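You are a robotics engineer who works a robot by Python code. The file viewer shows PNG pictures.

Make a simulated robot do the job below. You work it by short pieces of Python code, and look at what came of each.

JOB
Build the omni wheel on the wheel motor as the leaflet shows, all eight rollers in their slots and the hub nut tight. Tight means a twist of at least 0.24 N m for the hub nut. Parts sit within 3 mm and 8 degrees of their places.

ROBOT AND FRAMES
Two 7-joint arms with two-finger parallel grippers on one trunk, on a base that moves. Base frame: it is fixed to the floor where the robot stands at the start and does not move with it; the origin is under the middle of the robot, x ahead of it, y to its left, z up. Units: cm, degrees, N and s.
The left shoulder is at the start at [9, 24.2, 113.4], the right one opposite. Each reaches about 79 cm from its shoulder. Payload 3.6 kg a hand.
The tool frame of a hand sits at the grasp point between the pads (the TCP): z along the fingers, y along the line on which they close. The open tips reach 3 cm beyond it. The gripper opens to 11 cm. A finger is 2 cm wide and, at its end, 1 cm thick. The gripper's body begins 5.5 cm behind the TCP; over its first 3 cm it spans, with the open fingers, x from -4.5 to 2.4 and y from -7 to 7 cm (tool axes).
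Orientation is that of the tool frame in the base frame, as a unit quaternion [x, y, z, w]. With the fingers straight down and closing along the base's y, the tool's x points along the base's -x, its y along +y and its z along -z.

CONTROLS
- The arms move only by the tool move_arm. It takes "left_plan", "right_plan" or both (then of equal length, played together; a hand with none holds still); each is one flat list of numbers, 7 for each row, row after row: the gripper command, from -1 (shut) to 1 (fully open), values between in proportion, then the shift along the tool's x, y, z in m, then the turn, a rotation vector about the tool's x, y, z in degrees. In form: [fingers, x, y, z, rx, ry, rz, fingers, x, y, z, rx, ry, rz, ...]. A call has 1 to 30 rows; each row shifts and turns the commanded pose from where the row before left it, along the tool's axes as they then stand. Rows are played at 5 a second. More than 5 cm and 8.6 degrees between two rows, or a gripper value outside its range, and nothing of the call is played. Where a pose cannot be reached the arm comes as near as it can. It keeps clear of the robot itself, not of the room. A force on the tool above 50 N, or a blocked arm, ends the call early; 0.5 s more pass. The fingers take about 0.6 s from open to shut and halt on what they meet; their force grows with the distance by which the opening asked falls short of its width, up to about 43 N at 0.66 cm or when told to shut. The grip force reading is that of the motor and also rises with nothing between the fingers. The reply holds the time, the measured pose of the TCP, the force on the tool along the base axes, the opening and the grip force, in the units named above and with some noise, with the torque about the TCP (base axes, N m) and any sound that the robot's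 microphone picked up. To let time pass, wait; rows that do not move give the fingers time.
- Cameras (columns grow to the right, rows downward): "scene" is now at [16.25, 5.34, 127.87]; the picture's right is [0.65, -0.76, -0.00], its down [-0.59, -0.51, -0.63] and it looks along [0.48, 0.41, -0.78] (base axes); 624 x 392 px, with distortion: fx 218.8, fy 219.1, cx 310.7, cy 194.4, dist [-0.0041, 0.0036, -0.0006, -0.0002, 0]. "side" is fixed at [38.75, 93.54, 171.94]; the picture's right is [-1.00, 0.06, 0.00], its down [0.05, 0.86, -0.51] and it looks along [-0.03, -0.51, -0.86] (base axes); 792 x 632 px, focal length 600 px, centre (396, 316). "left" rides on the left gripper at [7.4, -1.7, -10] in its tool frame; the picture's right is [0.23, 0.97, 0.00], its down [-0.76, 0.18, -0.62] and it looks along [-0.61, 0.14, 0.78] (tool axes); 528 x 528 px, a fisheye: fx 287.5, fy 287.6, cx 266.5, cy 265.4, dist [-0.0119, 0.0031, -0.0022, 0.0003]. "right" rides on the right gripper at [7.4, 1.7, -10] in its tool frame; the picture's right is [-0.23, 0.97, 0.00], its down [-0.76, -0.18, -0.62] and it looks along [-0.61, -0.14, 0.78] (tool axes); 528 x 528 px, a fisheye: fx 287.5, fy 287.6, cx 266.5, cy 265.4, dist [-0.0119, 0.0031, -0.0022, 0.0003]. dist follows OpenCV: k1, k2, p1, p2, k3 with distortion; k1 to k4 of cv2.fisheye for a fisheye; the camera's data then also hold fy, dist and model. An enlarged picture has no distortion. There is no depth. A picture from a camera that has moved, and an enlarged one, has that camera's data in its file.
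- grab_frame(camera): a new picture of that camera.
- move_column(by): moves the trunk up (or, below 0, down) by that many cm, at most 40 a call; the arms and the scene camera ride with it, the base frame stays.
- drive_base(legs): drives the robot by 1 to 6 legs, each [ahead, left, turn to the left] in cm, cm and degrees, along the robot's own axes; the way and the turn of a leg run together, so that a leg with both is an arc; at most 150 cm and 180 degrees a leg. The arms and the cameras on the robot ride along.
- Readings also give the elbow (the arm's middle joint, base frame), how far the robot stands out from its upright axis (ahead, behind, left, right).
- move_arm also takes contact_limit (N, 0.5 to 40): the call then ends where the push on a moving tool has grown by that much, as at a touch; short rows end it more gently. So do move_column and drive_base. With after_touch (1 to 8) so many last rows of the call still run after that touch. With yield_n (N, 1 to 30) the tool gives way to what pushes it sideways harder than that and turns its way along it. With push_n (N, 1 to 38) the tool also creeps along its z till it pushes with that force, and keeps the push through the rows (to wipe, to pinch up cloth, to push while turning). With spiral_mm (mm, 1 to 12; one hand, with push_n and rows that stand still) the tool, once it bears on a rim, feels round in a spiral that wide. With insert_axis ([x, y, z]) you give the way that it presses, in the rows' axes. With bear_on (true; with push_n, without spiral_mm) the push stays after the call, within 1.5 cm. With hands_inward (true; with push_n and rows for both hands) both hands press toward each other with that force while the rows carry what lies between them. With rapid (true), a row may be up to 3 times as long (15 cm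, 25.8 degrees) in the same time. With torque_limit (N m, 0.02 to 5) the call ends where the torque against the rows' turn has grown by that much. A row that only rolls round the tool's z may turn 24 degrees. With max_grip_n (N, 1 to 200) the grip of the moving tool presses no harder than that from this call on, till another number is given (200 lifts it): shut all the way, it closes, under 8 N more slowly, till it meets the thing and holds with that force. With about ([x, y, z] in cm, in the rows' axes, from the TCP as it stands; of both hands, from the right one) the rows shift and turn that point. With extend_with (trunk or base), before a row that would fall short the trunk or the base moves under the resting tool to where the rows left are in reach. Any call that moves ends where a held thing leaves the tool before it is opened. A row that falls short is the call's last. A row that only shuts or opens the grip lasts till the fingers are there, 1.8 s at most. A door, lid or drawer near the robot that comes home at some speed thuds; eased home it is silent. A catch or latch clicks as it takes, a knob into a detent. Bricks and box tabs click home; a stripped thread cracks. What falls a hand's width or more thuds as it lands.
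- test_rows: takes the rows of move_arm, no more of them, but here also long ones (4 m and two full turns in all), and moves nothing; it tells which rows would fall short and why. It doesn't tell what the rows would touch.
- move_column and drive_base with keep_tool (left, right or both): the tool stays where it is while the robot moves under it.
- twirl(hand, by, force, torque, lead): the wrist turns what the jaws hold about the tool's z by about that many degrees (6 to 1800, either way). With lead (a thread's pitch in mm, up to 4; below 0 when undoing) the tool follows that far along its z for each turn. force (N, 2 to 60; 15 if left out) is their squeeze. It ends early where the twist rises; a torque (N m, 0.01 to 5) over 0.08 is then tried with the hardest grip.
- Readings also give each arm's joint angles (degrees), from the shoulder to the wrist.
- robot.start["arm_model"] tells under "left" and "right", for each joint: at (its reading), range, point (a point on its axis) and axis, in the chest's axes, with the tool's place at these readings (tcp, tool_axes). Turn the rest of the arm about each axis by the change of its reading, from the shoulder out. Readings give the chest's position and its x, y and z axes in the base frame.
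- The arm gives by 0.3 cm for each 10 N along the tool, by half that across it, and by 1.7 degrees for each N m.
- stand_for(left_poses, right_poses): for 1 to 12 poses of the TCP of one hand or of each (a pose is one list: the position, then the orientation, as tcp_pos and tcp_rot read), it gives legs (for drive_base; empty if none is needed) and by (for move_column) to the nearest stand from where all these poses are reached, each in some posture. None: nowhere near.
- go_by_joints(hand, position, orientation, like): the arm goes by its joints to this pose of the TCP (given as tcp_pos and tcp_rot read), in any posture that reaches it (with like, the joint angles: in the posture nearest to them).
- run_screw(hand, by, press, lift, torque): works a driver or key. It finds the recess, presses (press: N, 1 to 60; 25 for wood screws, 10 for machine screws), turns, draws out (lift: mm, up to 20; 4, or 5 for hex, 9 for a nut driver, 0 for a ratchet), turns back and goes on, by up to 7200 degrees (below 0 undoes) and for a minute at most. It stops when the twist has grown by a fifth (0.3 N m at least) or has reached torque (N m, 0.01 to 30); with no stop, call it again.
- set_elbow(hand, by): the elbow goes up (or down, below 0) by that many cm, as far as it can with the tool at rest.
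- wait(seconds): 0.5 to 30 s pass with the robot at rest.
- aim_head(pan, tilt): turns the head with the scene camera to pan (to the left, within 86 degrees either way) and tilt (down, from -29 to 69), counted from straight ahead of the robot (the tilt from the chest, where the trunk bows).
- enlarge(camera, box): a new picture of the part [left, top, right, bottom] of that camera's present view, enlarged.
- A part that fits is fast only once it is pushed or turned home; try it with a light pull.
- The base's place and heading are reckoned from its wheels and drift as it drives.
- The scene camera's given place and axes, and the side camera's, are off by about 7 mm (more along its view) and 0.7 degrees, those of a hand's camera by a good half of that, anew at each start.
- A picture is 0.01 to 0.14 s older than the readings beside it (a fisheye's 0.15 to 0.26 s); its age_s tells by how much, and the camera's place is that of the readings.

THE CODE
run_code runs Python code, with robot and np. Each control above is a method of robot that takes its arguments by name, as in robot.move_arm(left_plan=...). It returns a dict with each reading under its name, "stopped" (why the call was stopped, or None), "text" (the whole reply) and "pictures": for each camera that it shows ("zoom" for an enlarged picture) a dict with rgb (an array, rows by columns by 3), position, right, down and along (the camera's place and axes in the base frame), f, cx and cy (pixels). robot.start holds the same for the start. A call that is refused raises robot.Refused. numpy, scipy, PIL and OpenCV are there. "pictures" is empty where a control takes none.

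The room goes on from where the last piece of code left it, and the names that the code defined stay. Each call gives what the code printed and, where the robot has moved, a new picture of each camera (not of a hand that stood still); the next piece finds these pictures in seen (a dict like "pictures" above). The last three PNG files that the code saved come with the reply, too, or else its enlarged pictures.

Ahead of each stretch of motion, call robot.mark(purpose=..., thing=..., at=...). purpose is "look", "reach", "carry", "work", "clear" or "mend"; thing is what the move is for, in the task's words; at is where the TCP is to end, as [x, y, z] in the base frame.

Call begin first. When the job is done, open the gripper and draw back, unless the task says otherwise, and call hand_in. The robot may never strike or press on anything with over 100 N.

Request:
begin()

```text
The code runs in /workdir/runs/start0.
t: 0.0
left_tcp_pos: [30.38, 36.58, 106.04]
left_tcp_rot: [0.0, 1.0, 0.0, 0.0]
left_contact_force: [0.1, 0.0, 0.2]
left_torque: [0.01, 0.02, 0.02]
left_gripper_width: 11.0
left_finger_force: 0.1
left_joint angles: [33.1, 122.8, -10.3, 137.6, 148.9, -92.5, 62.3]
left_elbow: [5.51, 50.72, 129.86]
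right_tcp_pos: [34.4, 5.95, 114.5]
right_tcp_rot: [0.0, 1.0, 0.0, -0.001]
right_contact_force: [0.7, -0.4, 0.0]
right_torque: [0.02, -0.01, -0.01]
right_gripper_width: 11.01
right_finger_force: 0.1
right_joint angles: [134.1, 2.9, -84.4, 97.0, -93.6, 113.0, -120.6]
right_elbow: [34.95, -22.97, 130.71]
trunk travel left (down, up): [-25.1, 51.2]
robot x, y, heading: [-0.27, -0.04, -0.1]
stands out: [42.4, 27.0, 58.6, 30.1]
chest position: [7.05, -0.07, 113.74]
chest axes: [[0.9808, 0.0, -0.1951], [0.0, 1.0, -0.0002], [0.1951, 0.0002, 0.9808]]
head pan, tilt: [40.8, 50.8]
at 0 s; pictures: scene, right, left, side
```

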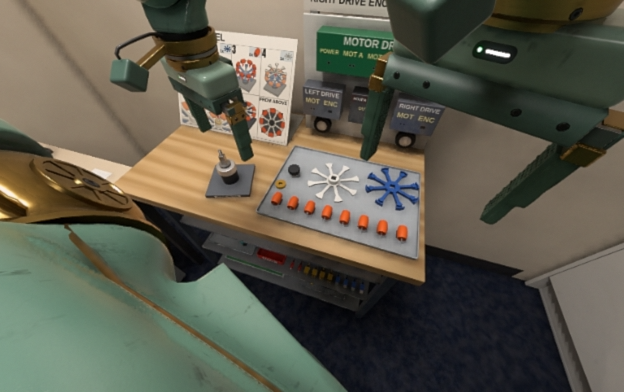

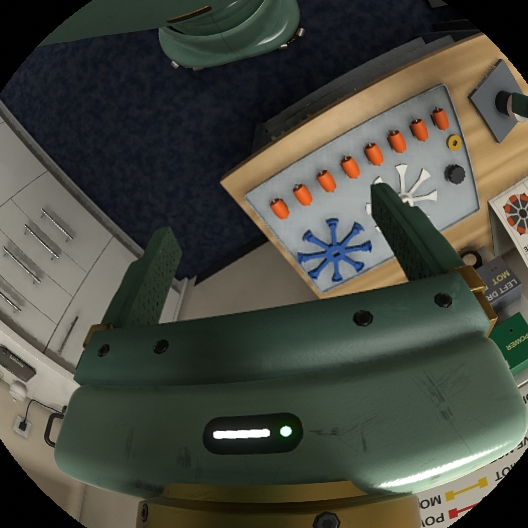

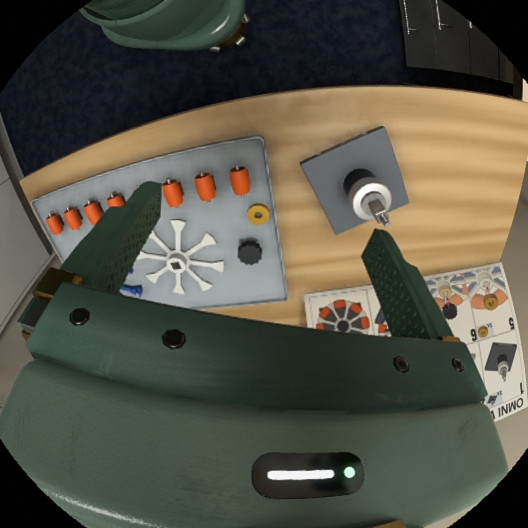

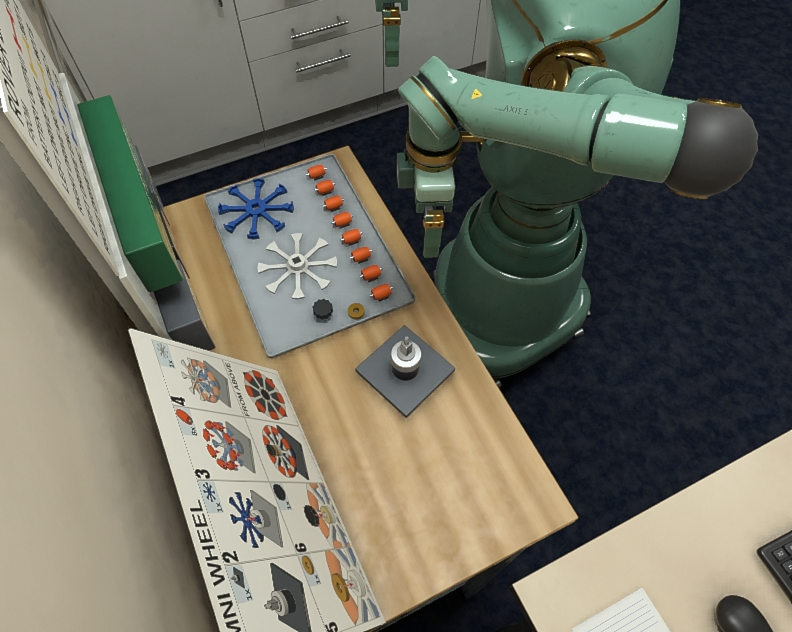

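```python
from PIL import Image
import cv2
def sv(r,name,rot=0):
    p=r['pictures']['zoom'] if 'pictures' in r else r
    im=Image.fromarray(p['rgb'])
    if rot: im=im.rotate(rot,expand=True)
    im.save(name); return p
print(robot.start.keys())
print(robot.start['arm_model'])
z1=robot.enlarge(camera='side',box=[120,320,400,632]); sv(z1,'a.png',-90)
z2=robot.enlarge(camera='scene',box=[170,20,310,160]); sv(z2,'b.png')
print({k:(v if k!='rgb' else v.shape) for k,v in z1['pictures']['zoom'].items()})
print(z1['text'])
```

```text
dict_keys(['stopped', 'text', 't', 'left_tcp_pos', 'left_tcp_rot', 'left_contact_force', 'left_torque', 'left_gripper_width', 'left_finger_force', 'left_joint angles', 'left_elbow', 'right_tcp_pos', 'right_tcp_rot', 'right_contact_force', 'right_torque', 'right_gripper_width', 'right_finger_force', 'right_joint angles', 'right_elbow', 'trunk travel left (down, up)', 'robot x, y, heading', 'stands out', 'chest position', 'chest axes', 'head pan, tilt', 'pictures', 'arm_model'])
{'left': {'at': [33.14, 122.81, -10.25, 137.6, 148.91, -92.51, 62.26], 'range': [[-66.0, 170.0], [-23.0, 147.0], [-147.0, 147.0], [2.0, 144.0], [-164.0, 164.0], [-164.0, 164.0], [-172.0, 172.0]], 'point': [[1.94, 17.34, 0.02], [1.94, 24.15, 0.02], [-0.83, 32.01, 4.27], [-4.66, 50.65, 15.39], [4.35, 47.39, 16.65], [20.59, 36.51, 15.54], [21.67, 36.51, 10.14]], 'axis': [[0.0, -1.0, -0.0002], [0.8371, -0.0001, 0.547], [0.2965, -0.8404, -0.4538], [0.3034, 0.5334, -0.7896], [-0.8295, 0.5556, 0.0566], [-0.8495, -0.4028, 0.3407], [-0.1954, -0.0003, 0.9807]], 'slides': [False, False, False, False, False, False, False], 'tcp': [24.3, 36.51, -3.1], 'tool_axes': [[-0.9807, 0.0004, -0.1954], [0.0004, 1.0, 0.0004], [0.1954, 0.0003, -0.9807]]}, 'right': {'at': [134.08, 2.91, -84.37, 96.99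, -93.55, 113.0, -120.6], 'range': [[-66.0, 170.0], [-23.0, 147.0], [-147.0, 147.0], [2.0, 144.0], [-164.0, 164.0], [-164.0, 164.0], [-172.0, 172.0]], 'point': [[1.95, -17.39, 0.02], [1.95, -24.19, 0.01], [8.66, -24.67, 6.52], [24.23, -22.89, 22.01], [25.19, -13.53, 24.25], [22.86, 5.91, 24.65], [23.93, 5.91, 19.26]], 'axis': [[0.0, -1.0, -0.0002], [0.696, 0.0002, -0.7181], [0.7171, -0.0509, 0.6951], [-0.6962, -0.0982, 0.7111], [-0.1191, 0.9927, 0.0206], [-0.634, 0.441, -0.6353], [0.1943, 0.0005, -0.9809]], 'slides': [False, False, False, False, False, False, False], 'tcp': [26.55, 5.92, 6.01], 'tool_axes': [[-0.9809, -0.0001, -0.1943], [-0.0002, 1.0, 0.0004], [0.1943, 0.0005, -0.9809]]}}
{'position': array([ 38.75,  93.54, 171.94]), 'right': array([-0.9983,  0.0587,  0.    ]), 'down': array([ 0.0505,  0.859 , -0.5095]), 'along': array([-0.0299, -0.5087, -0.8604]), 'f': 1214.9, 'cx': 671.5, 'cy': -8.1, 'age_s': 0.1, 'rgb': (632, 792, 3)}
2.03 times; it has an f, cx and cy of its own
at 0 s; pictures: a.png, b.png
```

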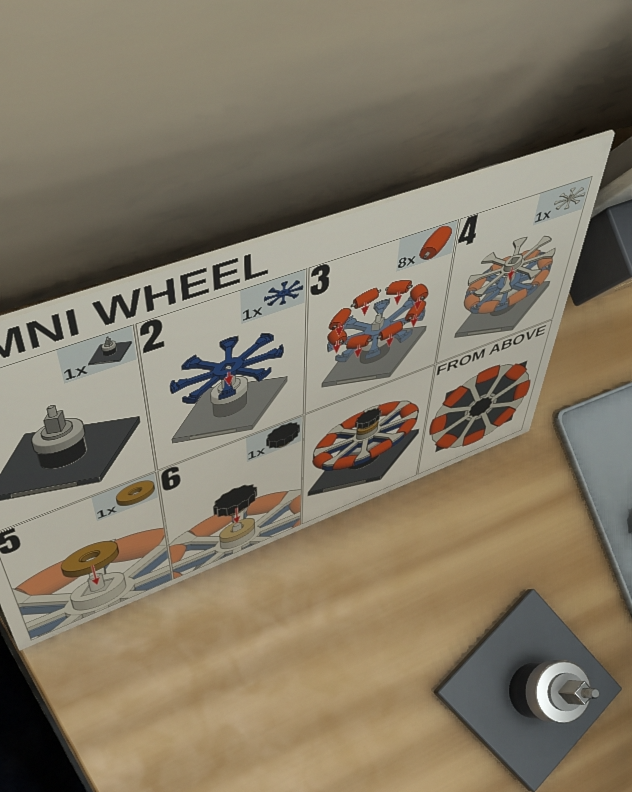

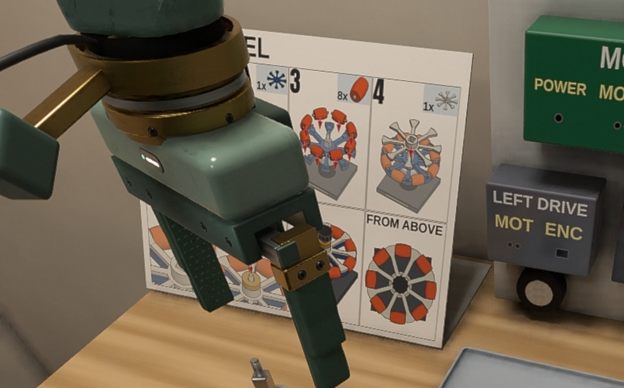

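```python
z=robot.enlarge(camera='side',box=[190,460,320,570]); sv(z,'a.png',-90)
z=robot.enlarge(camera='side',box=[160,390,290,500]); sv(z,'b.png',-90)
z=robot.enlarge(camera='side',box=[150,330,280,435]); sv(z,'c.png',-90)
```

```text
at 0 s; pictures: a.png, b.png, c.png
```

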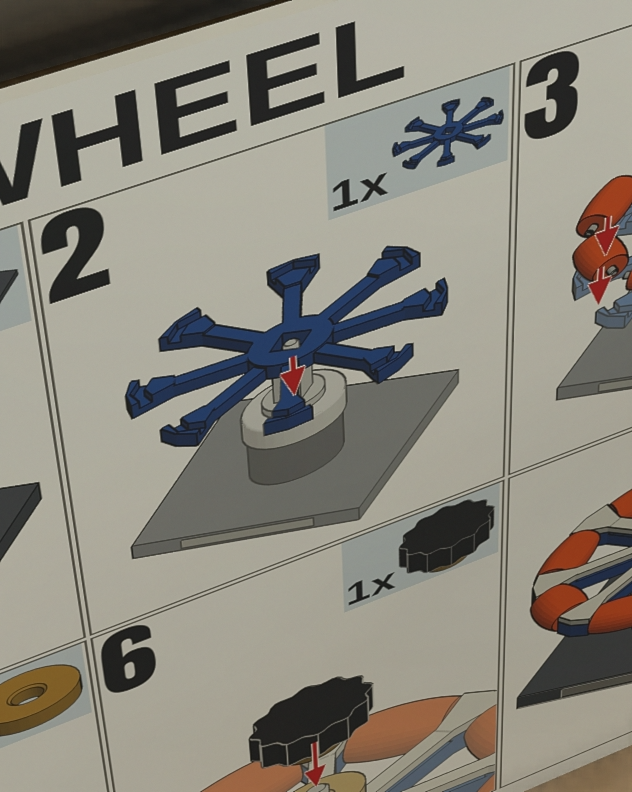

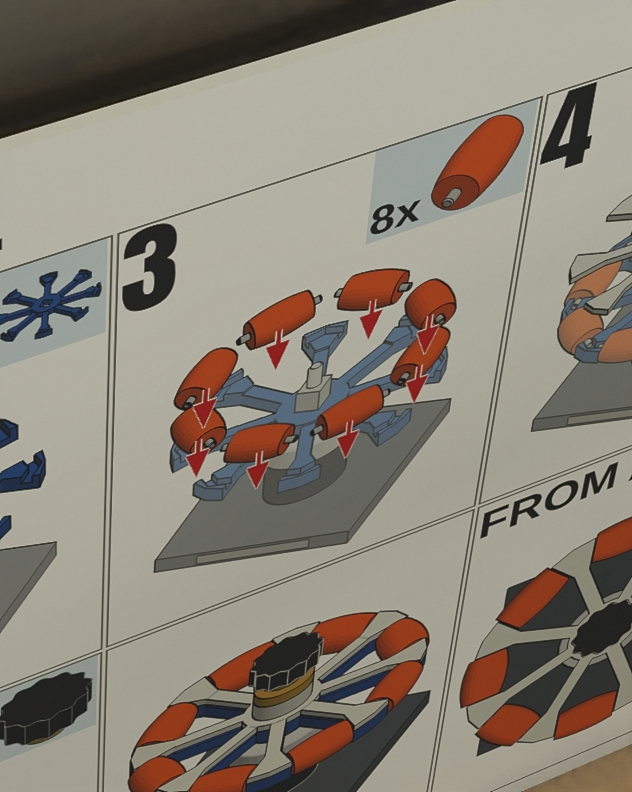

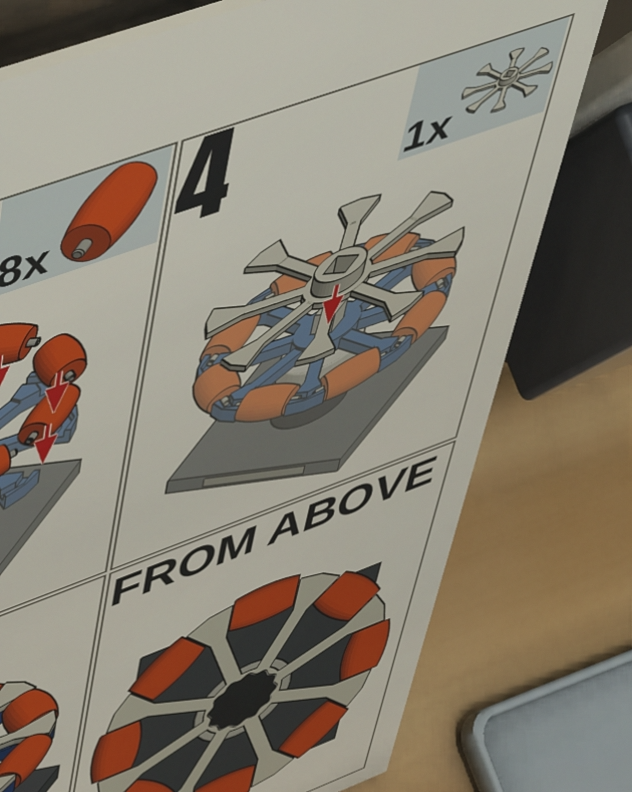

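```python
zs_blue=sv(robot.enlarge(camera='side',box=[205,168,305,248]),'a.png')
zs_white=sv(robot.enlarge(camera='side',box=[250,225,375,325]),'b.png')
zs_motor=sv(robot.enlarge(camera='side',box=[345,320,470,420]),'c.png')
```

```text
at 0 s; pictures: a.png, b.png, c.png
```

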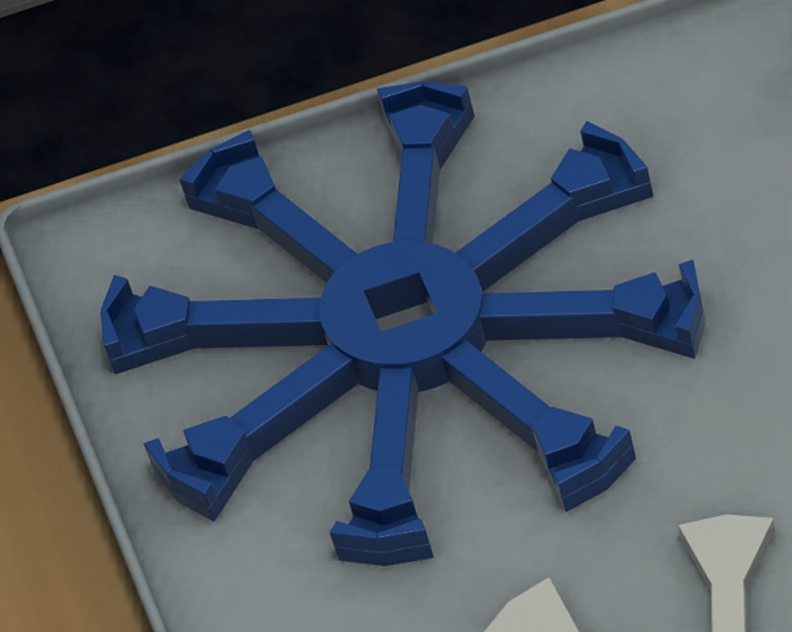

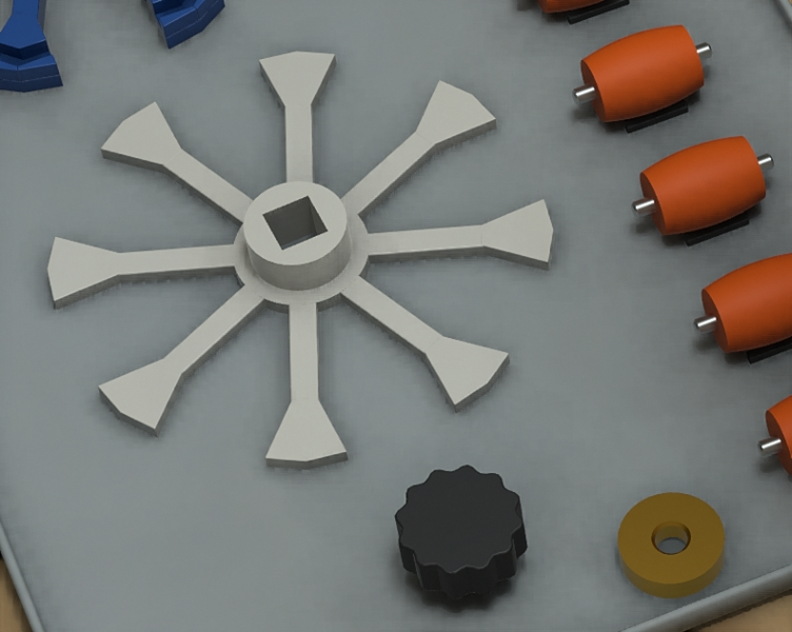

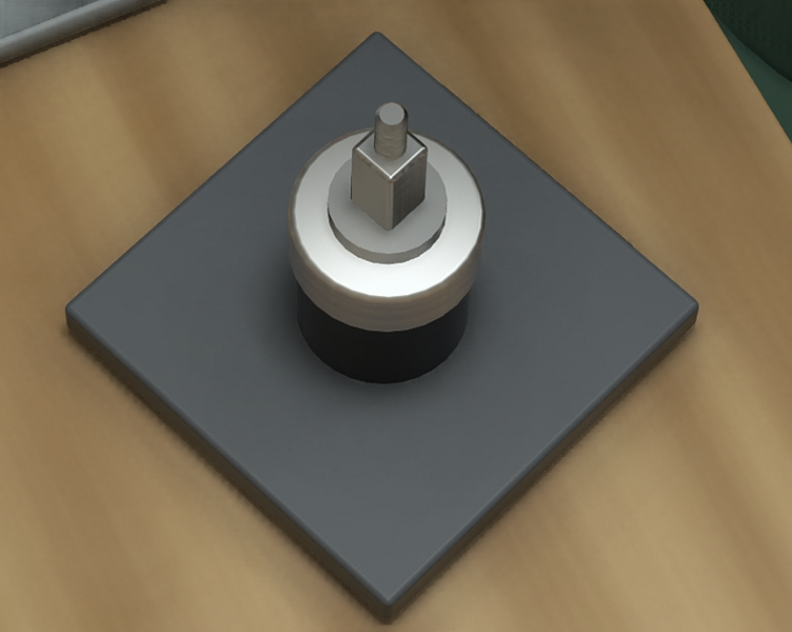

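```python
zl_motor=sv(robot.enlarge(camera='left',box=[290,120,420,250]),'a.png')
zc_motor=sv(robot.enlarge(camera='scene',box=[185,143,275,203]),'b.png')
zc_tray=sv(robot.enlarge(camera='scene',box=[250,140,430,260]),'c.png')
S=robot.start
for k,p in S['pictures'].items():
    print(k,{a:(b if a!='rgb' else b.shape) for a,b in p.items()})
print({a:(b if a!='rgb' else b.shape) for a,b in zl_motor.items()})
print({a:(b if a!='rgb' else b.shape) for a,b in zc_motor.items()})
```

```text
scene {'position': array([ 16.25,   5.34, 127.87]), 'right': array([ 6.531e-01, -7.573e-01, -1.000e-04]), 'down': array([-0.5873, -0.5064, -0.6314]), 'along': array([ 0.478 ,  0.4124, -0.7755]), 'f': 218.8, 'cx': 310.7, 'cy': 194.4, 'fy': 219.1, 'dist': array([-0.0041,  0.0036, -0.0006, -0.0002,  0.    ]), 'model': 'radial', 'age_s': 0.021, 'rgb': (392, 624, 3)}
right {'position': array([ 26.92,   7.58, 124.48]), 'right': array([2.254e-01, 9.743e-01, 4.000e-04]), 'down': array([ 0.7637, -0.177 ,  0.6209]), 'along': array([ 0.605 , -0.1397, -0.7839]), 'f': 287.5, 'cx': 266.5, 'cy': 265.4, 'fy': 287.6, 'dist': array([-0.0119,  0.0031, -0.0022,  0.0003]), 'model': 'fisheye', 'age_s': 0.188, 'rgb': (528, 528, 3)}
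left {'position': array([ 23.05,  34.83, 115.92]), 'right': array([-2.258e-01,  9.741e-01, -2.000e-04]), 'down': array([0.762 , 0.1767, 0.623 ]), 'along': array([ 0.607 ,  0.1405, -0.7823]), 'f': 287.5, 'cx': 266.5, 'cy': 265.4, 'fy': 287.6, 'dist': array([-0.0119,  0.0031, -0.0022,  0.0003]), 'model': 'fisheye', 'age_s': 0.226, 'rgb': (528, 528, 3)}
side {'position': array([ 38.75,  93.54, 171.94]), 'right': array([-0.9983,  0.0587,  0.    ]), 'down': array([ 0.0505,  0.859 , -0.5095]), 'along': array([-0.0299, -0.5087, -0.8604]), 'f': 599.8, 'cx': 396.0, 'cy': 316.0, 'age_s': 0.1, 'rgb': (632, 792, 3)}
{'position': array([ 23.05,  34.83, 115.92]), 'right': array([-2.258e-01,  9.741e-01, -2.000e-04]), 'down': array([0.762 , 0.1767, 0.623 ]), 'along': array([ 0.607 ,  0.1405, -0.7823]), 'f': 910.0, 'cx': -75.1, 'cy': 573.7, 'age_s': 0.226, 'rgb': (528, 528, 3)}
{'position': array([ 16.25,   5.34, 127.87]), 'right': array([ 6.531e-01, -7.573e-01, -1.000e-04]), 'down': array([-0.5873, -0.5064, -0.6314]), 'along': array([ 0.478 ,  0.4124, -0.7755]), 'f': 1418.3, 'cx': 835.2, 'cy': 332.4, 'age_s': 0.021, 'rgb': (388, 624, 3)}
at 0 s; pictures: a.png, b.png, c.png
```

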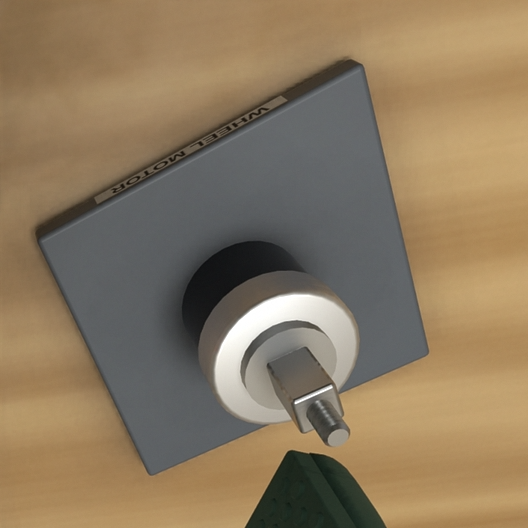

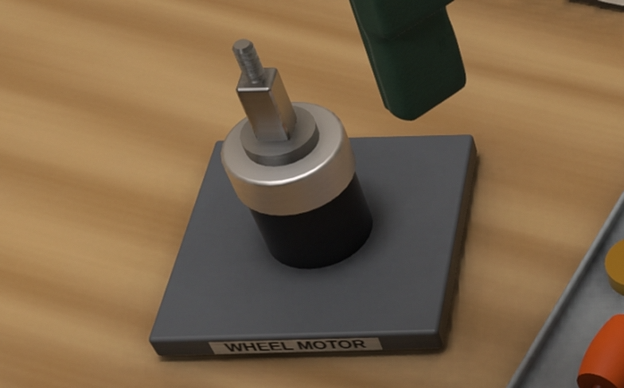

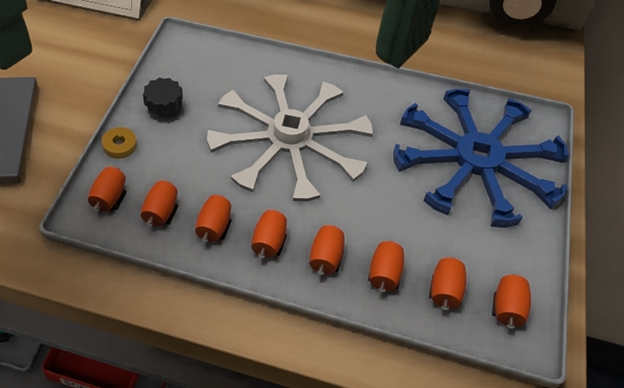

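```python
from scipy.spatial.transform import Rotation as Rot
from scipy.optimize import least_squares
np.set_printoptions(precision=3,suppress=True,linewidth=150)
def Rc(p): return np.array([p['right'],p['down'],p['along']]).T
def npt(p,uv):
    uv=np.array(uv,float).reshape(-1,2)
    fy=p.get('fy',p['f'])
    K=np.array([[p['f'],0,p['cx']],[0,fy,p['cy']],[0,0,1]])
    m=p.get('model')
    if m=='fisheye': n=cv2.fisheye.undistortPoints(uv.reshape(-1,1,2),K,np.array(p['dist'],float)).reshape(-1,2)
    elif m=='radial': n=cv2.undistortPoints(uv.reshape(-1,1,2),K,np.array(p['dist'],float)).reshape(-1,2)
    else: n=(uv-[p['cx'],p['cy']])/[p['f'],fy]
    return n
def ray(p,uv):
    n=npt(p,uv)[0]; d=Rc(p)@np.array([n[0],n[1],1]); return np.array(p['position'],float),d/np.linalg.norm(d)
def onz(p,uv,z):
    o,d=ray(p,uv); return o+d*(z-o[2])/d[2]
def proj(p,X):
    X=np.array(X,float).reshape(-1,3); c=(X-p['position'])@Rc(p)
    fy=p.get('fy',p['f']); K=np.array([[p['f'],0,p['cx']],[0,fy,p['cy']],[0,0,1]]); m=p.get('model')
    if m=='fisheye': return cv2.fisheye.projectPoints(c.reshape(-1,1,3),np.zeros(3),np.zeros(3),K,np.array(p['dist'],float))[0].reshape(-1,2)
    if m=='radial': return cv2.projectPoints(c,np.zeros(3),np.zeros(3),K,np.array(p['dist'],float))[0].reshape(-1,2)
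    return c[:,:2]/c[:,2:]*[p['f'],fy]+[p['cx'],p['cy']]
def tri(*obs):
    A=np.zeros((3,3));b=np.zeros(3);rs=[]
    for p,uv in obs:
        o,d=ray(p,uv);M=np.eye(3)-np.outer(d,d);A+=M;b+=M@o;rs.append((o,M))
    X=np.linalg.solve(A,b); return X,np.array([np.linalg.norm(M@(X-o)) for o,M in rs])
for n,o in dict(tip=[(391,113),(338,437),(242,45)],c1=[(377,32),(38,239),(444,333)],c2=[(698,304),(362,67),(150,339)],c3=[(388,603),(428,352),(217,142)],c4=[(66,309),(151,475),(474,136)]).items():
    ob=list(zip([zs_motor,zl_motor,zc_motor],o))
    print(n,tri(*ob),tri(ob[0],ob[1])[0],tri(ob[0],ob[2])[0],tri(ob[1],ob[2])[0])
zr_blue=sv(robot.enlarge(camera='right',box=[285,205,385,305]),'a.png')
zl_white=sv(robot.enlarge(camera='left',box=[125,155,285,315]),'b.png')
zc_blue=sv(robot.enlarge(camera='scene',box=[352,163,432,213]),'c.png')
```

```text
tip (array([34.084, 50.377, 92.218]), array([0.505, 0.551, 0.5  ])) [34.232 50.172 91.596] [34.269 50.647 92.557] [32.993 48.766 94.011]
c1 (array([33.81 , 41.914, 81.532]), array([0.437, 0.685, 0.426])) [33.865 41.584 80.473] [34.098 42.205 81.782] [33.089 41.184 83.072]
c2 (array([25.774, 50.733, 81.713]), array([0.585, 0.622, 0.451])) [25.801 50.537 80.907] [26.033 51.019 81.951] [25.235 49.337 83.753]
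c3 (array([34.461, 58.695, 81.711]), array([0.607, 0.657, 0.552])) [34.6   58.52  80.945] [34.686 58.937 82.126] [33.182 56.221 84.497]
c4 (array([42.52 , 49.999, 81.65 ]), array([0.451, 0.644, 0.512])) [42.733 49.738 80.779] [42.7   50.277 82.055] [41.226 48.721 83.545]
at 0 s; pictures: a.png, b.png, c.png
```

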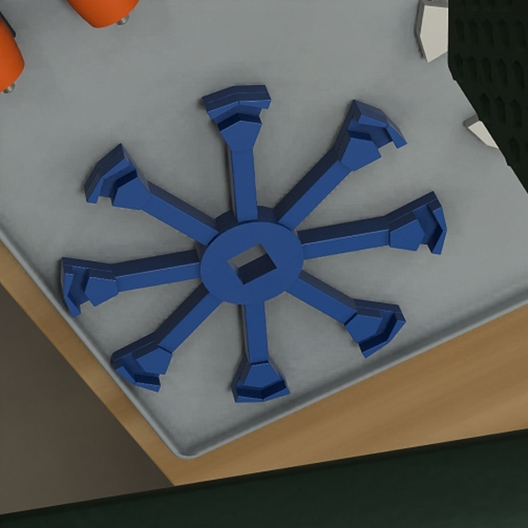

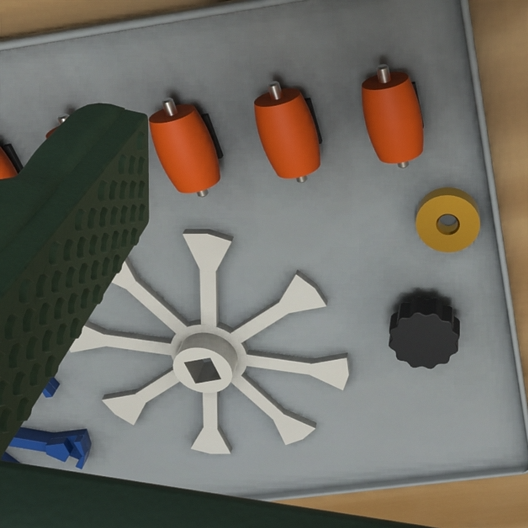

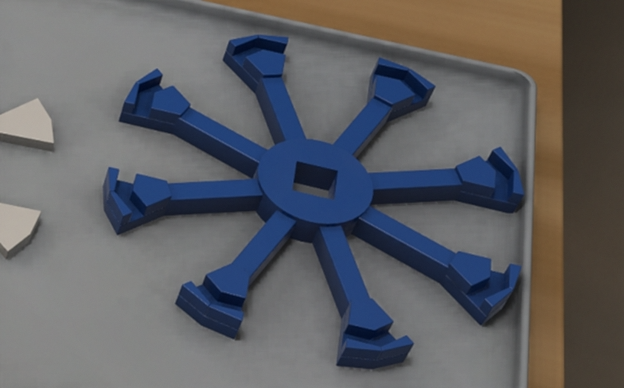

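```python
zs_lf=sv(robot.enlarge(camera='side',box=[375,170,490,262]),'a.png')
zc_lf=sv(robot.enlarge(camera='scene',box=[170,90,290,165]),'b.png')
zl_f=sv(robot.enlarge(camera='left',box=[110,130,430,400]),'c.png')
for i in range(4):
    r=robot.grab_frame(camera='left'); print(r.keys(), r['pictures']['left']['position'],r['pictures']['left']['along'],r['pictures']['left']['right'])
print(r['text'])
```

```text
dict_keys(['stopped', 'text', 'taken', 'pictures']) [ 23.05  34.83 115.92] [ 0.607  0.141 -0.782] [-0.226  0.974 -0.   ]
dict_keys(['stopped', 'text', 'taken', 'pictures']) [ 23.05  34.83 115.92] [ 0.607  0.141 -0.782] [-0.226  0.974 -0.   ]
dict_keys(['stopped', 'text', 'taken', 'pictures']) [ 23.05  34.83 115.92] [ 0.607  0.141 -0.782] [-0.226  0.974 -0.   ]
dict_keys(['stopped', 'text', 'taken', 'pictures']) [ 23.05  34.83 115.92] [ 0.607  0.141 -0.782] [-0.226  0.974 -0.   ]
taken
at 0 s; pictures: a.png, b.png, c.png
```

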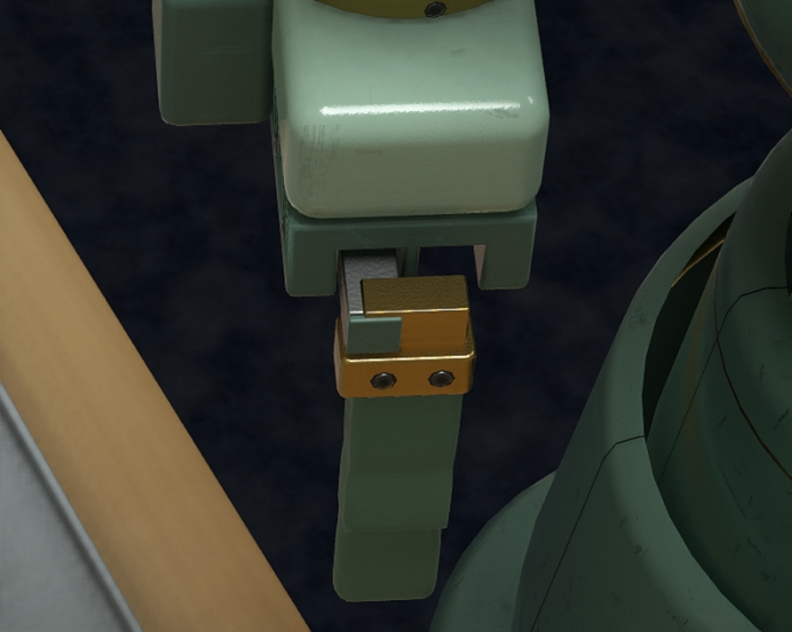

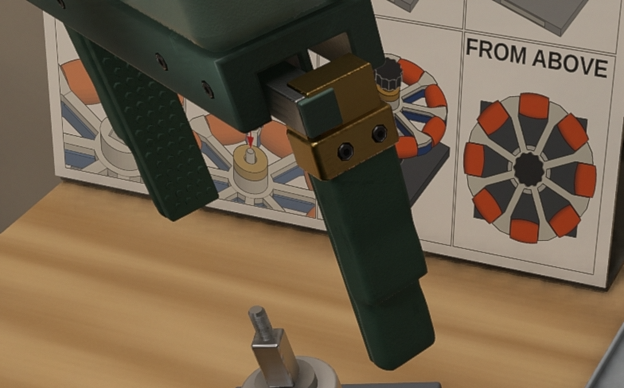

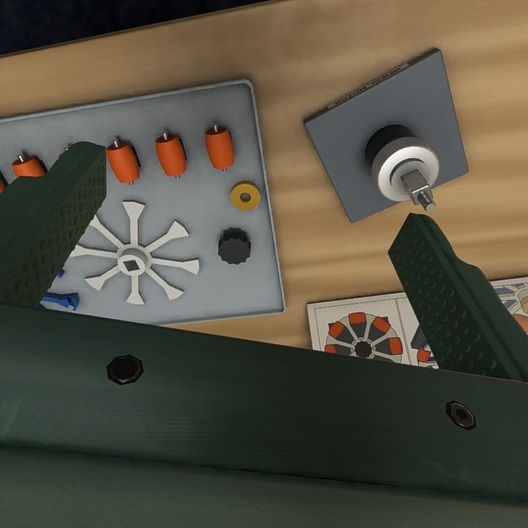

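```python
zc_white=sv(robot.enlarge(camera='scene',box=[268,153,363,213]),'a.png')
zr_white=sv(robot.enlarge(camera='right',box=[365,100,480,215]),'b.png')
zs_roll=sv(robot.enlarge(camera='side',box=[280,160,430,310]),'c.png')
```

```text
at 0 s; pictures: a.png, b.png, c.png
```

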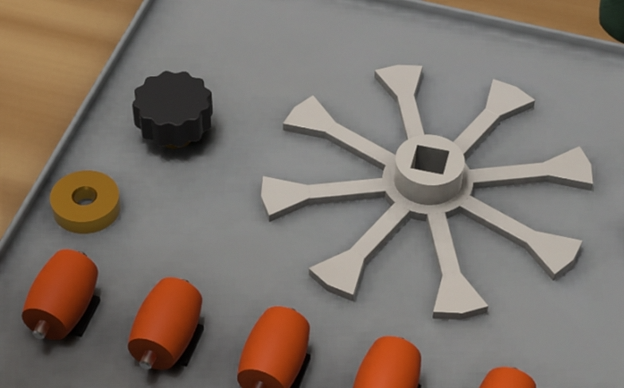

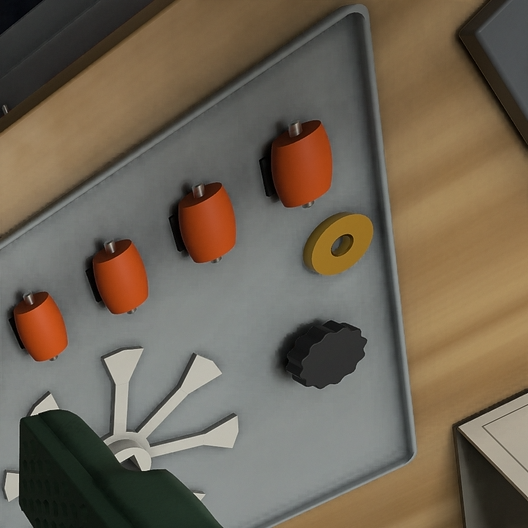

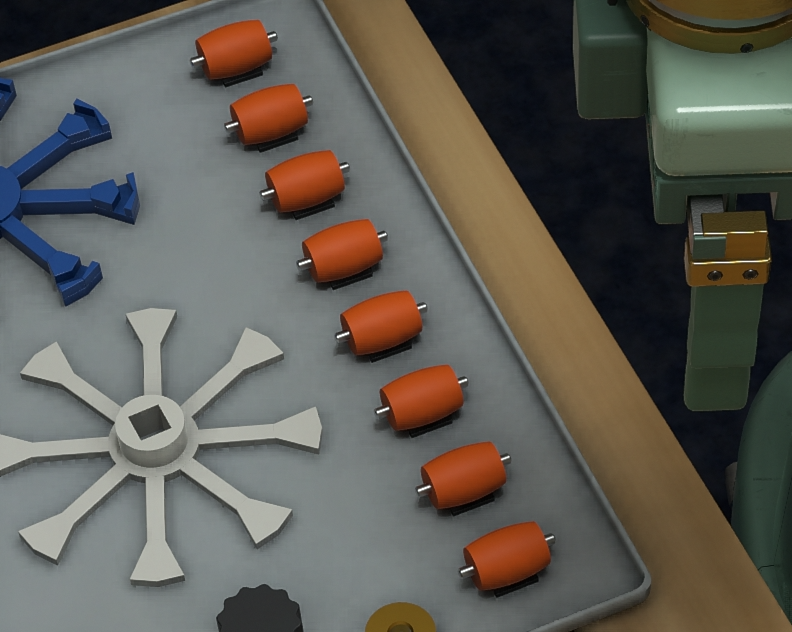

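```python
P={};PR={};OBS=[];MOD={}
def par(n,v,s=10): P[n]=float(v);PR[n]=(float(v),s)
for c,sp,sa in [('side',0.6,0.6),('scene',0.6,0.6),('left',0.3,0.35),('right',0.3,0.35)]:
    for i in range(3): par(f'{c}_t{i}',0,sp*(1.5 if i==2 else 1)); par(f'{c}_r{i}',0,sa)
def cor(c,p,Q=None,view=None):
    Q=Q or P; R=Rc(p); u,s,vt=np.linalg.svd(R); R=u@vt
    t=np.array([Q[f'{c}_t{i}'] for i in range(3)]); r=np.array([Q[f'{c}_r{i}'] for i in range(3)])
    if view and f'{view}_t0' in Q:
        t=t+np.array([Q[f'{view}_t{i}'] for i in range(3)]); r=r+np.array([Q[f'{view}_r{i}'] for i in range(3)])
    R2=R@Rot.from_rotvec(np.radians(r)).as_matrix()
    q=dict(p); q['position']=np.array(p['position'])+R@t; q['right'],q['down'],q['along']=R2.T; return q
def ring(x,y,z,r,angs):
    a=np.radians(np.array(angs,float)); return np.c_[x+r*np.cos(a),y+r*np.sin(a),np.full(len(a),z)]
def sq(x,y,z,h,a): return ring(x,y,z,h*2**.5,a+45+90*np.arange(4))
def tips(x,y,z,r,a,da): 
    b=a+22.5+45*np.arange(8); return ring(x,y,z,r,np.r_[b-da,b+da])
def add(c,p,cls,uvs,s=1.5,view=None):
    if view and f'{view}_t0' not in P:
        for i in range(3): par(f'{view}_t{i}',0,0.04); par(f'{view}_r{i}',0,0.06)
    OBS.append(dict(c=c,p=p,cls=cls,uv=np.array(uvs,float).reshape(-1,2),s=s,view=view))
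def solve(it=3,verbose=True):
    names=list(P)
    for _ in range(it):
        for o in OBS:
            pr=proj(cor(o['c'],o['p'],P,o['view']),MOD[o['cls']](P))
            uv=o['uv']
            if 'idx' not in o and len(uv)==len(pr): pr=pr-pr.mean(0)+uv.mean(0)
            o['idx']=np.argmin(((uv[:,None]-pr[None])**2).sum(2),1)
        def res(x):
            Q=dict(zip(names,x)); out=[[(Q[n]-PR[n][0])/PR[n][1] for n in names]]
            cache={};mc={}
            for o in OBS:
                k=id(o['p'])
                if k not in cache: cache[k]=cor(o['c'],o['p'],Q,o['view'])
                if o['cls'] not in mc: mc[o['cls']]=MOD[o['cls']](Q)
                e=(proj(cache[k],mc[o['cls']][o['idx']])-o['uv']); o['e']=e
                out.append(e.ravel()/o['s'])
            return np.concatenate(out)
        s=least_squares(res,[P[n] for n in names],loss='soft_l1',f_scale=2.5,max_nfev=25)
        P.update(zip(names,s.x)); res(s.x)
    sd=np.sqrt(np.diag(np.linalg.pinv(s.jac.T@s.jac)))
    global SD; SD=dict(zip(names,sd))
    if verbose:
        print(' '.join(f"{o['c']}/{o['cls']}:{np.sqrt((o['e']**2).mean()):.1f}" for o in OBS))
        print('; '.join(f'{n}={P[n]:.2f}±{SD[n]:.2f}' for n in names if not n.startswith('v')))
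print(tri((zs_white,(294,222)),(zl_white,(202,370)),(zc_white,(431,159))))
print(tri((zs_blue,(400,302)),(zr_blue,(252,264)),(zc_blue,(315,180))))
print(tri((zs_white,(671,537)),(zl_white,(448,224)),(zc_white,(84,195)),(zr_white,(343,245))))
print(tri((zs_white,(460,517)),(zl_white,(425,340)),(zc_white,(172,98)),(zr_white,(333,356))))
print([onz(zs_white,u,83) for u in [(262,212), (308,196), (327,231), (281,249)]])
print([onz(zs_blue,u,82) for u in [(364,290), (420,273), (436,314), (381,331)]])
```

```text
(array([52.746, 27.773, 82.707]), array([0.417, 0.768, 0.538]))
(array([61.279, 13.818, 81.712]), array([0.376, 0.939, 0.726]))
(array([42.035, 38.288, 81.25 ]), array([0.548, 0.392, 0.918, 0.739]))
(array([47.753, 38.335, 82.819]), array([0.556, 0.319, 0.945, 0.864]))
[array([54.042, 27.652, 83.   ]), array([52.728, 27.157, 83.   ]), array([52.151, 28.44 , 83.   ]), array([53.457, 28.999, 83.   ])]
[array([62.492, 13.413, 82.   ]), array([61.139, 12.94 , 82.   ]), array([60.667, 14.296, 82.   ]), array([61.989, 14.764, 82.   ])]
at 0 s; pictures: none, as the robot has not moved
```

```python
for n,v in dict(wx=52.9,wy=27.9,wa=22,wh=0.7,wzh=82.7,wr=7.7,wda=8,wzt=81.2,bx=61.4,by=13.8,ba=20,bh=0.7,bzh=81.7,br=7.7,bda=8,bzt=82,
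                mx=34.2,my=50.3,ma=42,mh=6,mz=81.6,sx=34.1,sy=50.3,sz=92.2,ax=42,ay=38.3,az=81.2,nx=47.7,ny=38.3,nz=82.8).items(): par(n,v)
MOD['whole']=lambda Q: sq(Q['wx'],Q['wy'],Q['wzh'],Q['wh'],Q['wa'])
MOD['wtip']=lambda Q: tips(Q['wx'],Q['wy'],Q['wzt'],Q['wr'],Q['wa'],Q['wda'])
MOD['bhole']=lambda Q: sq(Q['bx'],Q['by'],Q['bzh'],Q['bh'],Q['ba'])
MOD['btip']=lambda Q: tips(Q['bx'],Q['by'],Q['bzt'],Q['br'],Q['ba'],Q['bda'])
MOD['mbase']=lambda Q: sq(Q['mx'],Q['my'],Q['mz'],Q['mh'],Q['ma'])
MOD['stud']=lambda Q: np.array([[Q['sx'],Q['sy'],Q['sz']]])
MOD['washer']=lambda Q: np.array([[Q['ax'],Q['ay'],Q['az']]])
MOD['nut']=lambda Q: np.array([[Q['nx'],Q['ny'],Q['nz']]])
OBS.clear()
add('side',zs_blue,'bhole',[(364,290),(420,273),(436,314),(381,331)])
add('right',zr_blue,'bhole',[(227,260),(260,243),(277,268),(243,285)])
add('scene',zc_blue,'bhole',[(297,162),(337,168),(334,198),(292,191)])
add('side',zs_blue,'btip',[(377,88),(467,85),(587,121),(649,168),(693,260),(694,327),(630,427),(562,482),(427,530),(330,530),(206,492),(144,441),(106,343),(114,276),(180,180),(249,130)],2)
add('scene',zc_blue,'btip',[(229,40),(288,37),(378,58),(434,86),(502,147),(520,194),(521,265),(484,306),(413,338),(343,349),(239,320),(181,287),(114,216),(109,167),(122,104),(158,68)],2)
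add('right',zr_blue,'btip',[(201,100),(270,98),(358,111),(407,146),(440,203),(442,253),(405,319),(365,358),(289,395),(234,402),(158,391),(112,362),(69,316),(61,268),(86,198),(118,154)],2.5)
add('side',zs_white,'whole',[(262,212),(308,196),(327,231),(281,249)])
add('side',zs_white,'wtip',[(259,60),(335,54),(440,80),(496,121),(544,199),(550,263),(509,353),(456,404),(347,453),(266,459),(156,429),(98,386),(54,302),(54,237),(101,150),(156,102)])
add('left',zl_white,'whole',[(184,362),(208,358),(220,378),(195,383)])
add('left',zl_white,'wtip',[(183,234),(232,237),(298,274),(326,305),(348,356),(346,390),(316,428),(286,445),(230,453),(192,451),(134,424),(102,402)])
add('scene',zc_white,'whole',[(417,145),(450,150),(444,174),(411,168)])
add('scene',zc_white,'wtip',[(374,70),(422,65),(494,79),(535,99),(580,146),(594,183),(582,240),(555,275),(488,307),(433,313),(353,294),(308,268),(269,215),(263,176),(283,124),(313,95)])
add('right',zr_white,'wtip',[(104,357),(142,348),(196,355),(222,374),(238,415),(234,448)])
for (c,p),a,b in zip([('side',zs_white),('left',zl_white),('scene',zc_white),('right',zr_white)],[(671,537),(448,224),(84,195),(343,245)],[(460,517),(425,340),(172,98),(333,356)]):
    add(c,p,'washer',[a]);add(c,p,'nut',[b],2.5)
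add('side',zs_motor,'mbase',[(377,32),(698,304),(388,603),(66,309)],2.5);add('side',zs_motor,'stud',[(391,113)])
add('left',zl_motor,'mbase',[(38,239),(362,67),(428,352),(151,475)],2.5);add('left',zl_motor,'stud',[(338,437)])
add('scene',zc_motor,'mbase',[(444,333),(150,339),(217,142),(474,136)],2.5);add('scene',zc_motor,'stud',[(242,45)])
import time;t0=time.time();solve();print(time.time()-t0)
```

```text
side/bhole:1.3 right/bhole:1.1 scene/bhole:1.3 side/btip:1.4 scene/btip:2.5 right/btip:2.7 side/whole:0.9 side/wtip:0.8 left/whole:1.0 left/wtip:1.3 scene/whole:0.7 scene/wtip:0.6 right/wtip:0.9 side/washer:0.2 side/nut:0.9 left/washer:0.3 left/nut:0.7 scene/washer:0.6 scene/nut:0.1 right/washer:0.1 right/nut:1.4 side/mbase:0.8 side/stud:0.5 left/mbase:1.1 left/stud:0.3 scene/mbase:2.5 scene/stud:1.2
side_t0=0.11±0.37; side_r0=0.16±0.14; side_t1=0.04±0.40; side_r1=0.46±0.16; side_t2=0.20±0.69; side_r2=-0.34±0.20; scene_t0=0.12±0.30; scene_r0=-0.79±0.19; scene_t1=0.44±0.31; scene_r1=0.18±0.20; scene_t2=-0.01±0.32; scene_r2=0.34±0.18; left_t0=-0.03±0.23; left_r0=0.12±0.21; left_t1=-0.14±0.23; left_r1=0.05±0.23; left_t2=0.38±0.31; left_r2=-0.02±0.21; right_t0=0.13±0.26; right_r0=-0.02±0.22; right_t1=0.24±0.25; right_r1=-0.12±0.25; right_t2=-0.52±0.31; right_r2=-0.06±0.19; wx=52.22±0.35; wy=27.34±0.24; wa=25.14±0.22; wh=0.71±0.01; wzh=82.14±0.45; wr=7.29±0.06; wda=9.05±0.07; wzt=80.77±0.46; bx=60.66±0.41; by=13.37±0.28; ba=21.73±0.22; bh=0.71±0.01; bzh=81.51±0.46; br=7.27±0.06; bda=9.07±0.09; bzt=81.46±0.46; mx=33.65±0.28; my=49.89±0.30; ma=42.36±0.27; mh=5.92±0.05; mz=81.16±0.46; sx=33.67±0.27; sy=49.90±0.29; sz=91.78±0.39; ax=41.59±0.30; ay=38.01±0.25; az=81.13±0.46; nx=47.31±0.33; ny=38.04±0.26; nz=82.69±0.46
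0.792494535446167
at 0 s; pictures: none, as the robot has not moved
```

```python
def bright(im,g=0.55): return (255*(im/255.)**g).astype(np.uint8)
def draw(p,c,pts,name,view=None,g=1,lines=(),col=(255,0,255)):
    im=bright(p['rgb'],g).copy(); q=cor(c,p,P,view)
    if len(pts):
        for u in proj(q,pts):
            if np.abs(u).max()<3000: cv2.circle(im,(int(u[0]*16),int(u[1]*16)),24,col,-1,cv2.LINE_AA,4)
    for L in lines:
        u=proj(q,L); cv2.polylines(im,[(u*16).astype(np.int32)],False,(0,255,0),1,cv2.LINE_AA,4)
    Image.fromarray(im).save(name)
def zoom(c,box): return robot.enlarge(camera=c,box=[int(round(b)) for b in box])['pictures']['zoom']
zl_f1=zoom('left',[110,160,198,248]); zl_f2=zoom('left',[340,205,428,293])
T0=np.array(S['left_tcp_pos']);R0=Rot.from_quat(S['left_tcp_rot']).as_matrix()
def fing(w,T,R): return [T+np.array([[1,s*w/2,-2],[1,s*w/2,3],[-1,s*w/2,3],[-1,s*w/2,-2]])@R.T for s in(-1,1)]
draw(zl_f1,'left',[],'a.png',g=0.5,lines=fing(11,T0,R0));draw(zl_f2,'left',[],'b.png',g=0.5,lines=fing(11,T0,R0))
draw(zc_lf,'scene',[],'c.png',g=0.5,lines=fing(11,T0,R0))
print(S['left_tcp_rot'],S['left_tcp_pos'])
```

```text
[0.0, 1.0, 0.0, 0.0] [30.38, 36.58, 106.04]
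at 0 s; pictures: a.png, b.png, c.png
```

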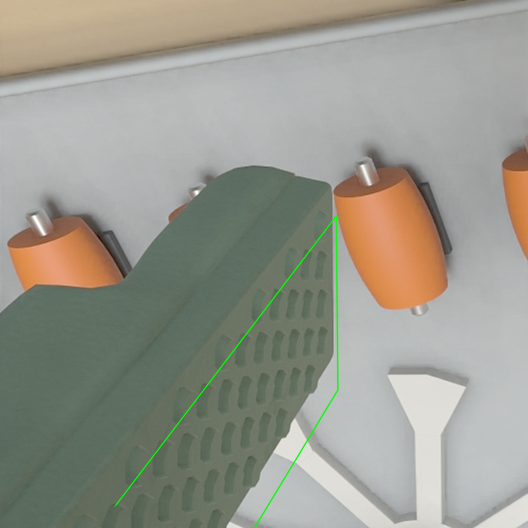

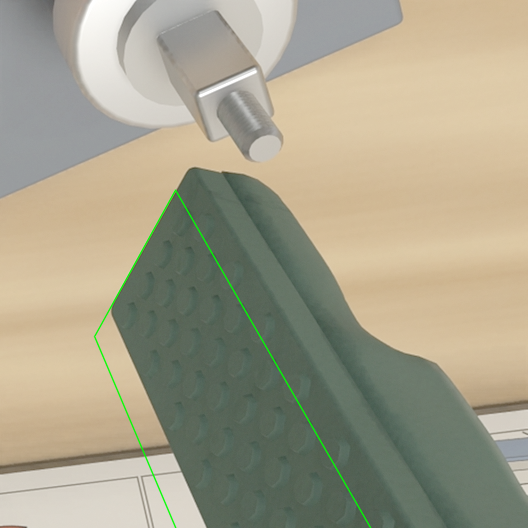

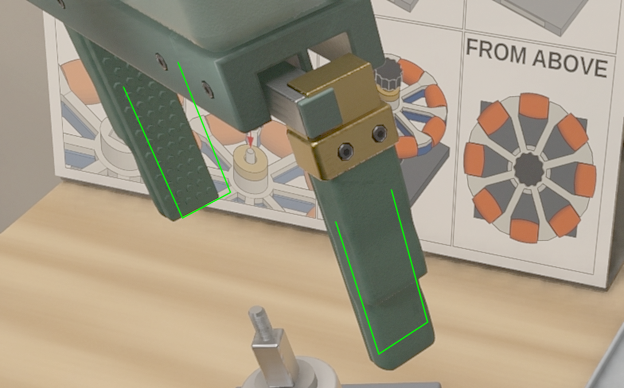

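```python
par('fw',1.0,0.05);par('fz',3.0,0.05);par('fx',0,0.05);par('fo',0,0.04);par('qx',0.55);par('qy',7.5);par('qz',-3.3)
def fmod(w,T,R): return lambda Q: T+np.array([[Q['fx']+a*Q['fw'],s*(w/2+Q['fo']),Q['fz']] for a in(-1,1) for s in(-1,1)])@R.T
CAMP=np.array([7.4,-1.7,-10.]); CAMR=R0.T@Rc(S['pictures']['left']); print(CAMR.T)
MOD['f0']=fmod(11,T0,R0)
MOD['q0']=lambda Q: T0+np.array([[Q['fx']+a*Q['qx'],s*Q['qy'],Q['qz']] for a in(-1,1) for s in(-1,1)])@R0.T
add('left',zl_f1,'f0',[(331,181),(333,358)],2.5);add('left',zl_f2,'f0',[(192,163),(110,311)],2.5)
add('scene',zc_lf,'f0',[(170,223),(219,199)],2.5)
add('scene',zc_lf,'q0',[(345,152),(379,133)],2);add('side',zs_lf,'q0',[(383,381),(441,378)],2)
# shaft square top corners / bottom corners
for n,v in dict(ha=42,hh=0.65,hzt=90.2,hzb=87.8).items(): par(n,v)
MOD['htop']=lambda Q: sq(Q['sx'],Q['sy'],Q['hzt'],Q['hh'],Q['ha'])
MOD['hbot']=lambda Q: sq(Q['sx'],Q['sy'],Q['hzb'],Q['hh'],Q['ha'])
add('left',zl_f2,'stud',[(265,148)])
add('side',zs_motor,'htop',[(353,148),(390,181),(428,146)],2.5);add('side',zs_motor,'hbot',[(352,198),(389,230),(426,195)],2.5)
add('left',zl_f2,'htop',[(195,93),(259,66),(275,115),(212,143)],3);add('left',zl_f2,'hbot',[(157,34),(217,10)],3)
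add('scene',zc_motor,'hbot',[(257,141),(290,141),(296,120)],2.5);add('scene',zc_motor,'htop',[(236,88),(270,88),(277,68)],2.5)
solve()
for o in OBS[-13:]: print(o['c'],o['cls'],o['idx'])
draw(zs_motor,'side',np.r_[MOD['htop'](P),MOD['hbot'](P)],'a.png')
draw(zc_lf,'scene',MOD['q0'](P),'b.png',g=0.5,lines=fing(11,T0,R0))
draw(zs_lf,'side',MOD['q0'](P),'c.png',g=0.5,lines=fing(11,T0,R0))
```

```text
[[ 0.226  0.974  0.   ]
 [-0.762  0.177 -0.623]
 [-0.607  0.141  0.782]]
side/bhole:1.3 right/bhole:1.1 scene/bhole:1.3 side/btip:1.5 scene/btip:2.5 right/btip:2.8 side/whole:0.9 side/wtip:0.8 left/whole:0.9 left/wtip:1.4 scene/whole:0.7 scene/wtip:0.6 right/wtip:0.9 side/washer:0.2 side/nut:0.9 left/washer:0.2 left/nut:1.0 scene/washer:0.4 scene/nut:0.2 right/washer:0.2 right/nut:1.4 side/mbase:0.7 side/stud:0.7 left/mbase:1.1 left/stud:0.1 scene/mbase:2.6 scene/stud:0.5 left/f0:0.2 left/f0:0.2 scene/f0:1.2 scene/q0:0.3 side/q0:0.4 left/stud:0.5 side/htop:0.8 side/hbot:1.2 left/htop:0.6 left/hbot:1.1 scene/hbot:1.4 scene/htop:1.2
side_t0=0.00±0.21; side_r0=0.07±0.12; side_t1=-0.27±0.19; side_r1=0.35±0.14; side_t2=0.57±0.54; side_r2=-0.29±0.14; scene_t0=0.34±0.17; scene_r0=-0.79±0.16; scene_t1=0.17±0.16; scene_r1=0.19±0.16; scene_t2=0.26±0.23; scene_r2=0.34±0.13; left_t0=-0.05±0.06; left_r0=0.08±0.15; left_t1=0.11±0.06; left_r1=-0.12±0.18; left_t2=0.60±0.10; left_r2=-0.09±0.11; right_t0=0.23±0.23; right_r0=-0.11±0.21; right_t1=0.41±0.22; right_r1=-0.08±0.23; right_t2=-0.31±0.17; right_r2=-0.02±0.16; wx=52.47±0.18; wy=27.30±0.11; wa=25.12±0.16; wh=0.71±0.01; wzh=82.33±0.21; wr=7.26±0.05; wda=9.05±0.07; wzt=80.96±0.21; bx=60.87±0.24; by=13.40±0.18; ba=21.71±0.17; bh=0.71±0.01; bzh=81.70±0.22; br=7.24±0.05; bda=9.07±0.09; bzt=81.64±0.22; mx=33.98±0.09; my=49.75±0.12; ma=42.35±0.23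; mh=5.88±0.04; mz=81.34±0.21; sx=33.96±0.08; sy=49.75±0.11; sz=91.94±0.14; ax=41.89±0.12; ay=37.93±0.08; az=81.32±0.21; nx=47.58±0.15; ny=37.95±0.10; nz=82.87±0.22; fw=0.99±0.01; fz=3.00±0.05; fx=0.01±0.05; fo=0.03±0.03; qx=0.55±0.02; qy=7.10±0.14; qz=-4.86±0.13; ha=42.23±1.15; hh=0.65±0.01; hzt=90.22±0.15; hzb=87.54±0.17
scene stud [0]
left f0 [2 0]
left f0 [3 1]
scene f0 [3 1]
scene q0 [2 0]
side q0 [1 3]
left stud [0]
side htop [3 0 1]
side hbot [3 0 1]
left htop [2 1 0 3]
left hbot [2 1]
scene hbot [1 2 3]
scene htop [1 2 3]
at 0 s; pictures: a.png, b.png, c.png
```

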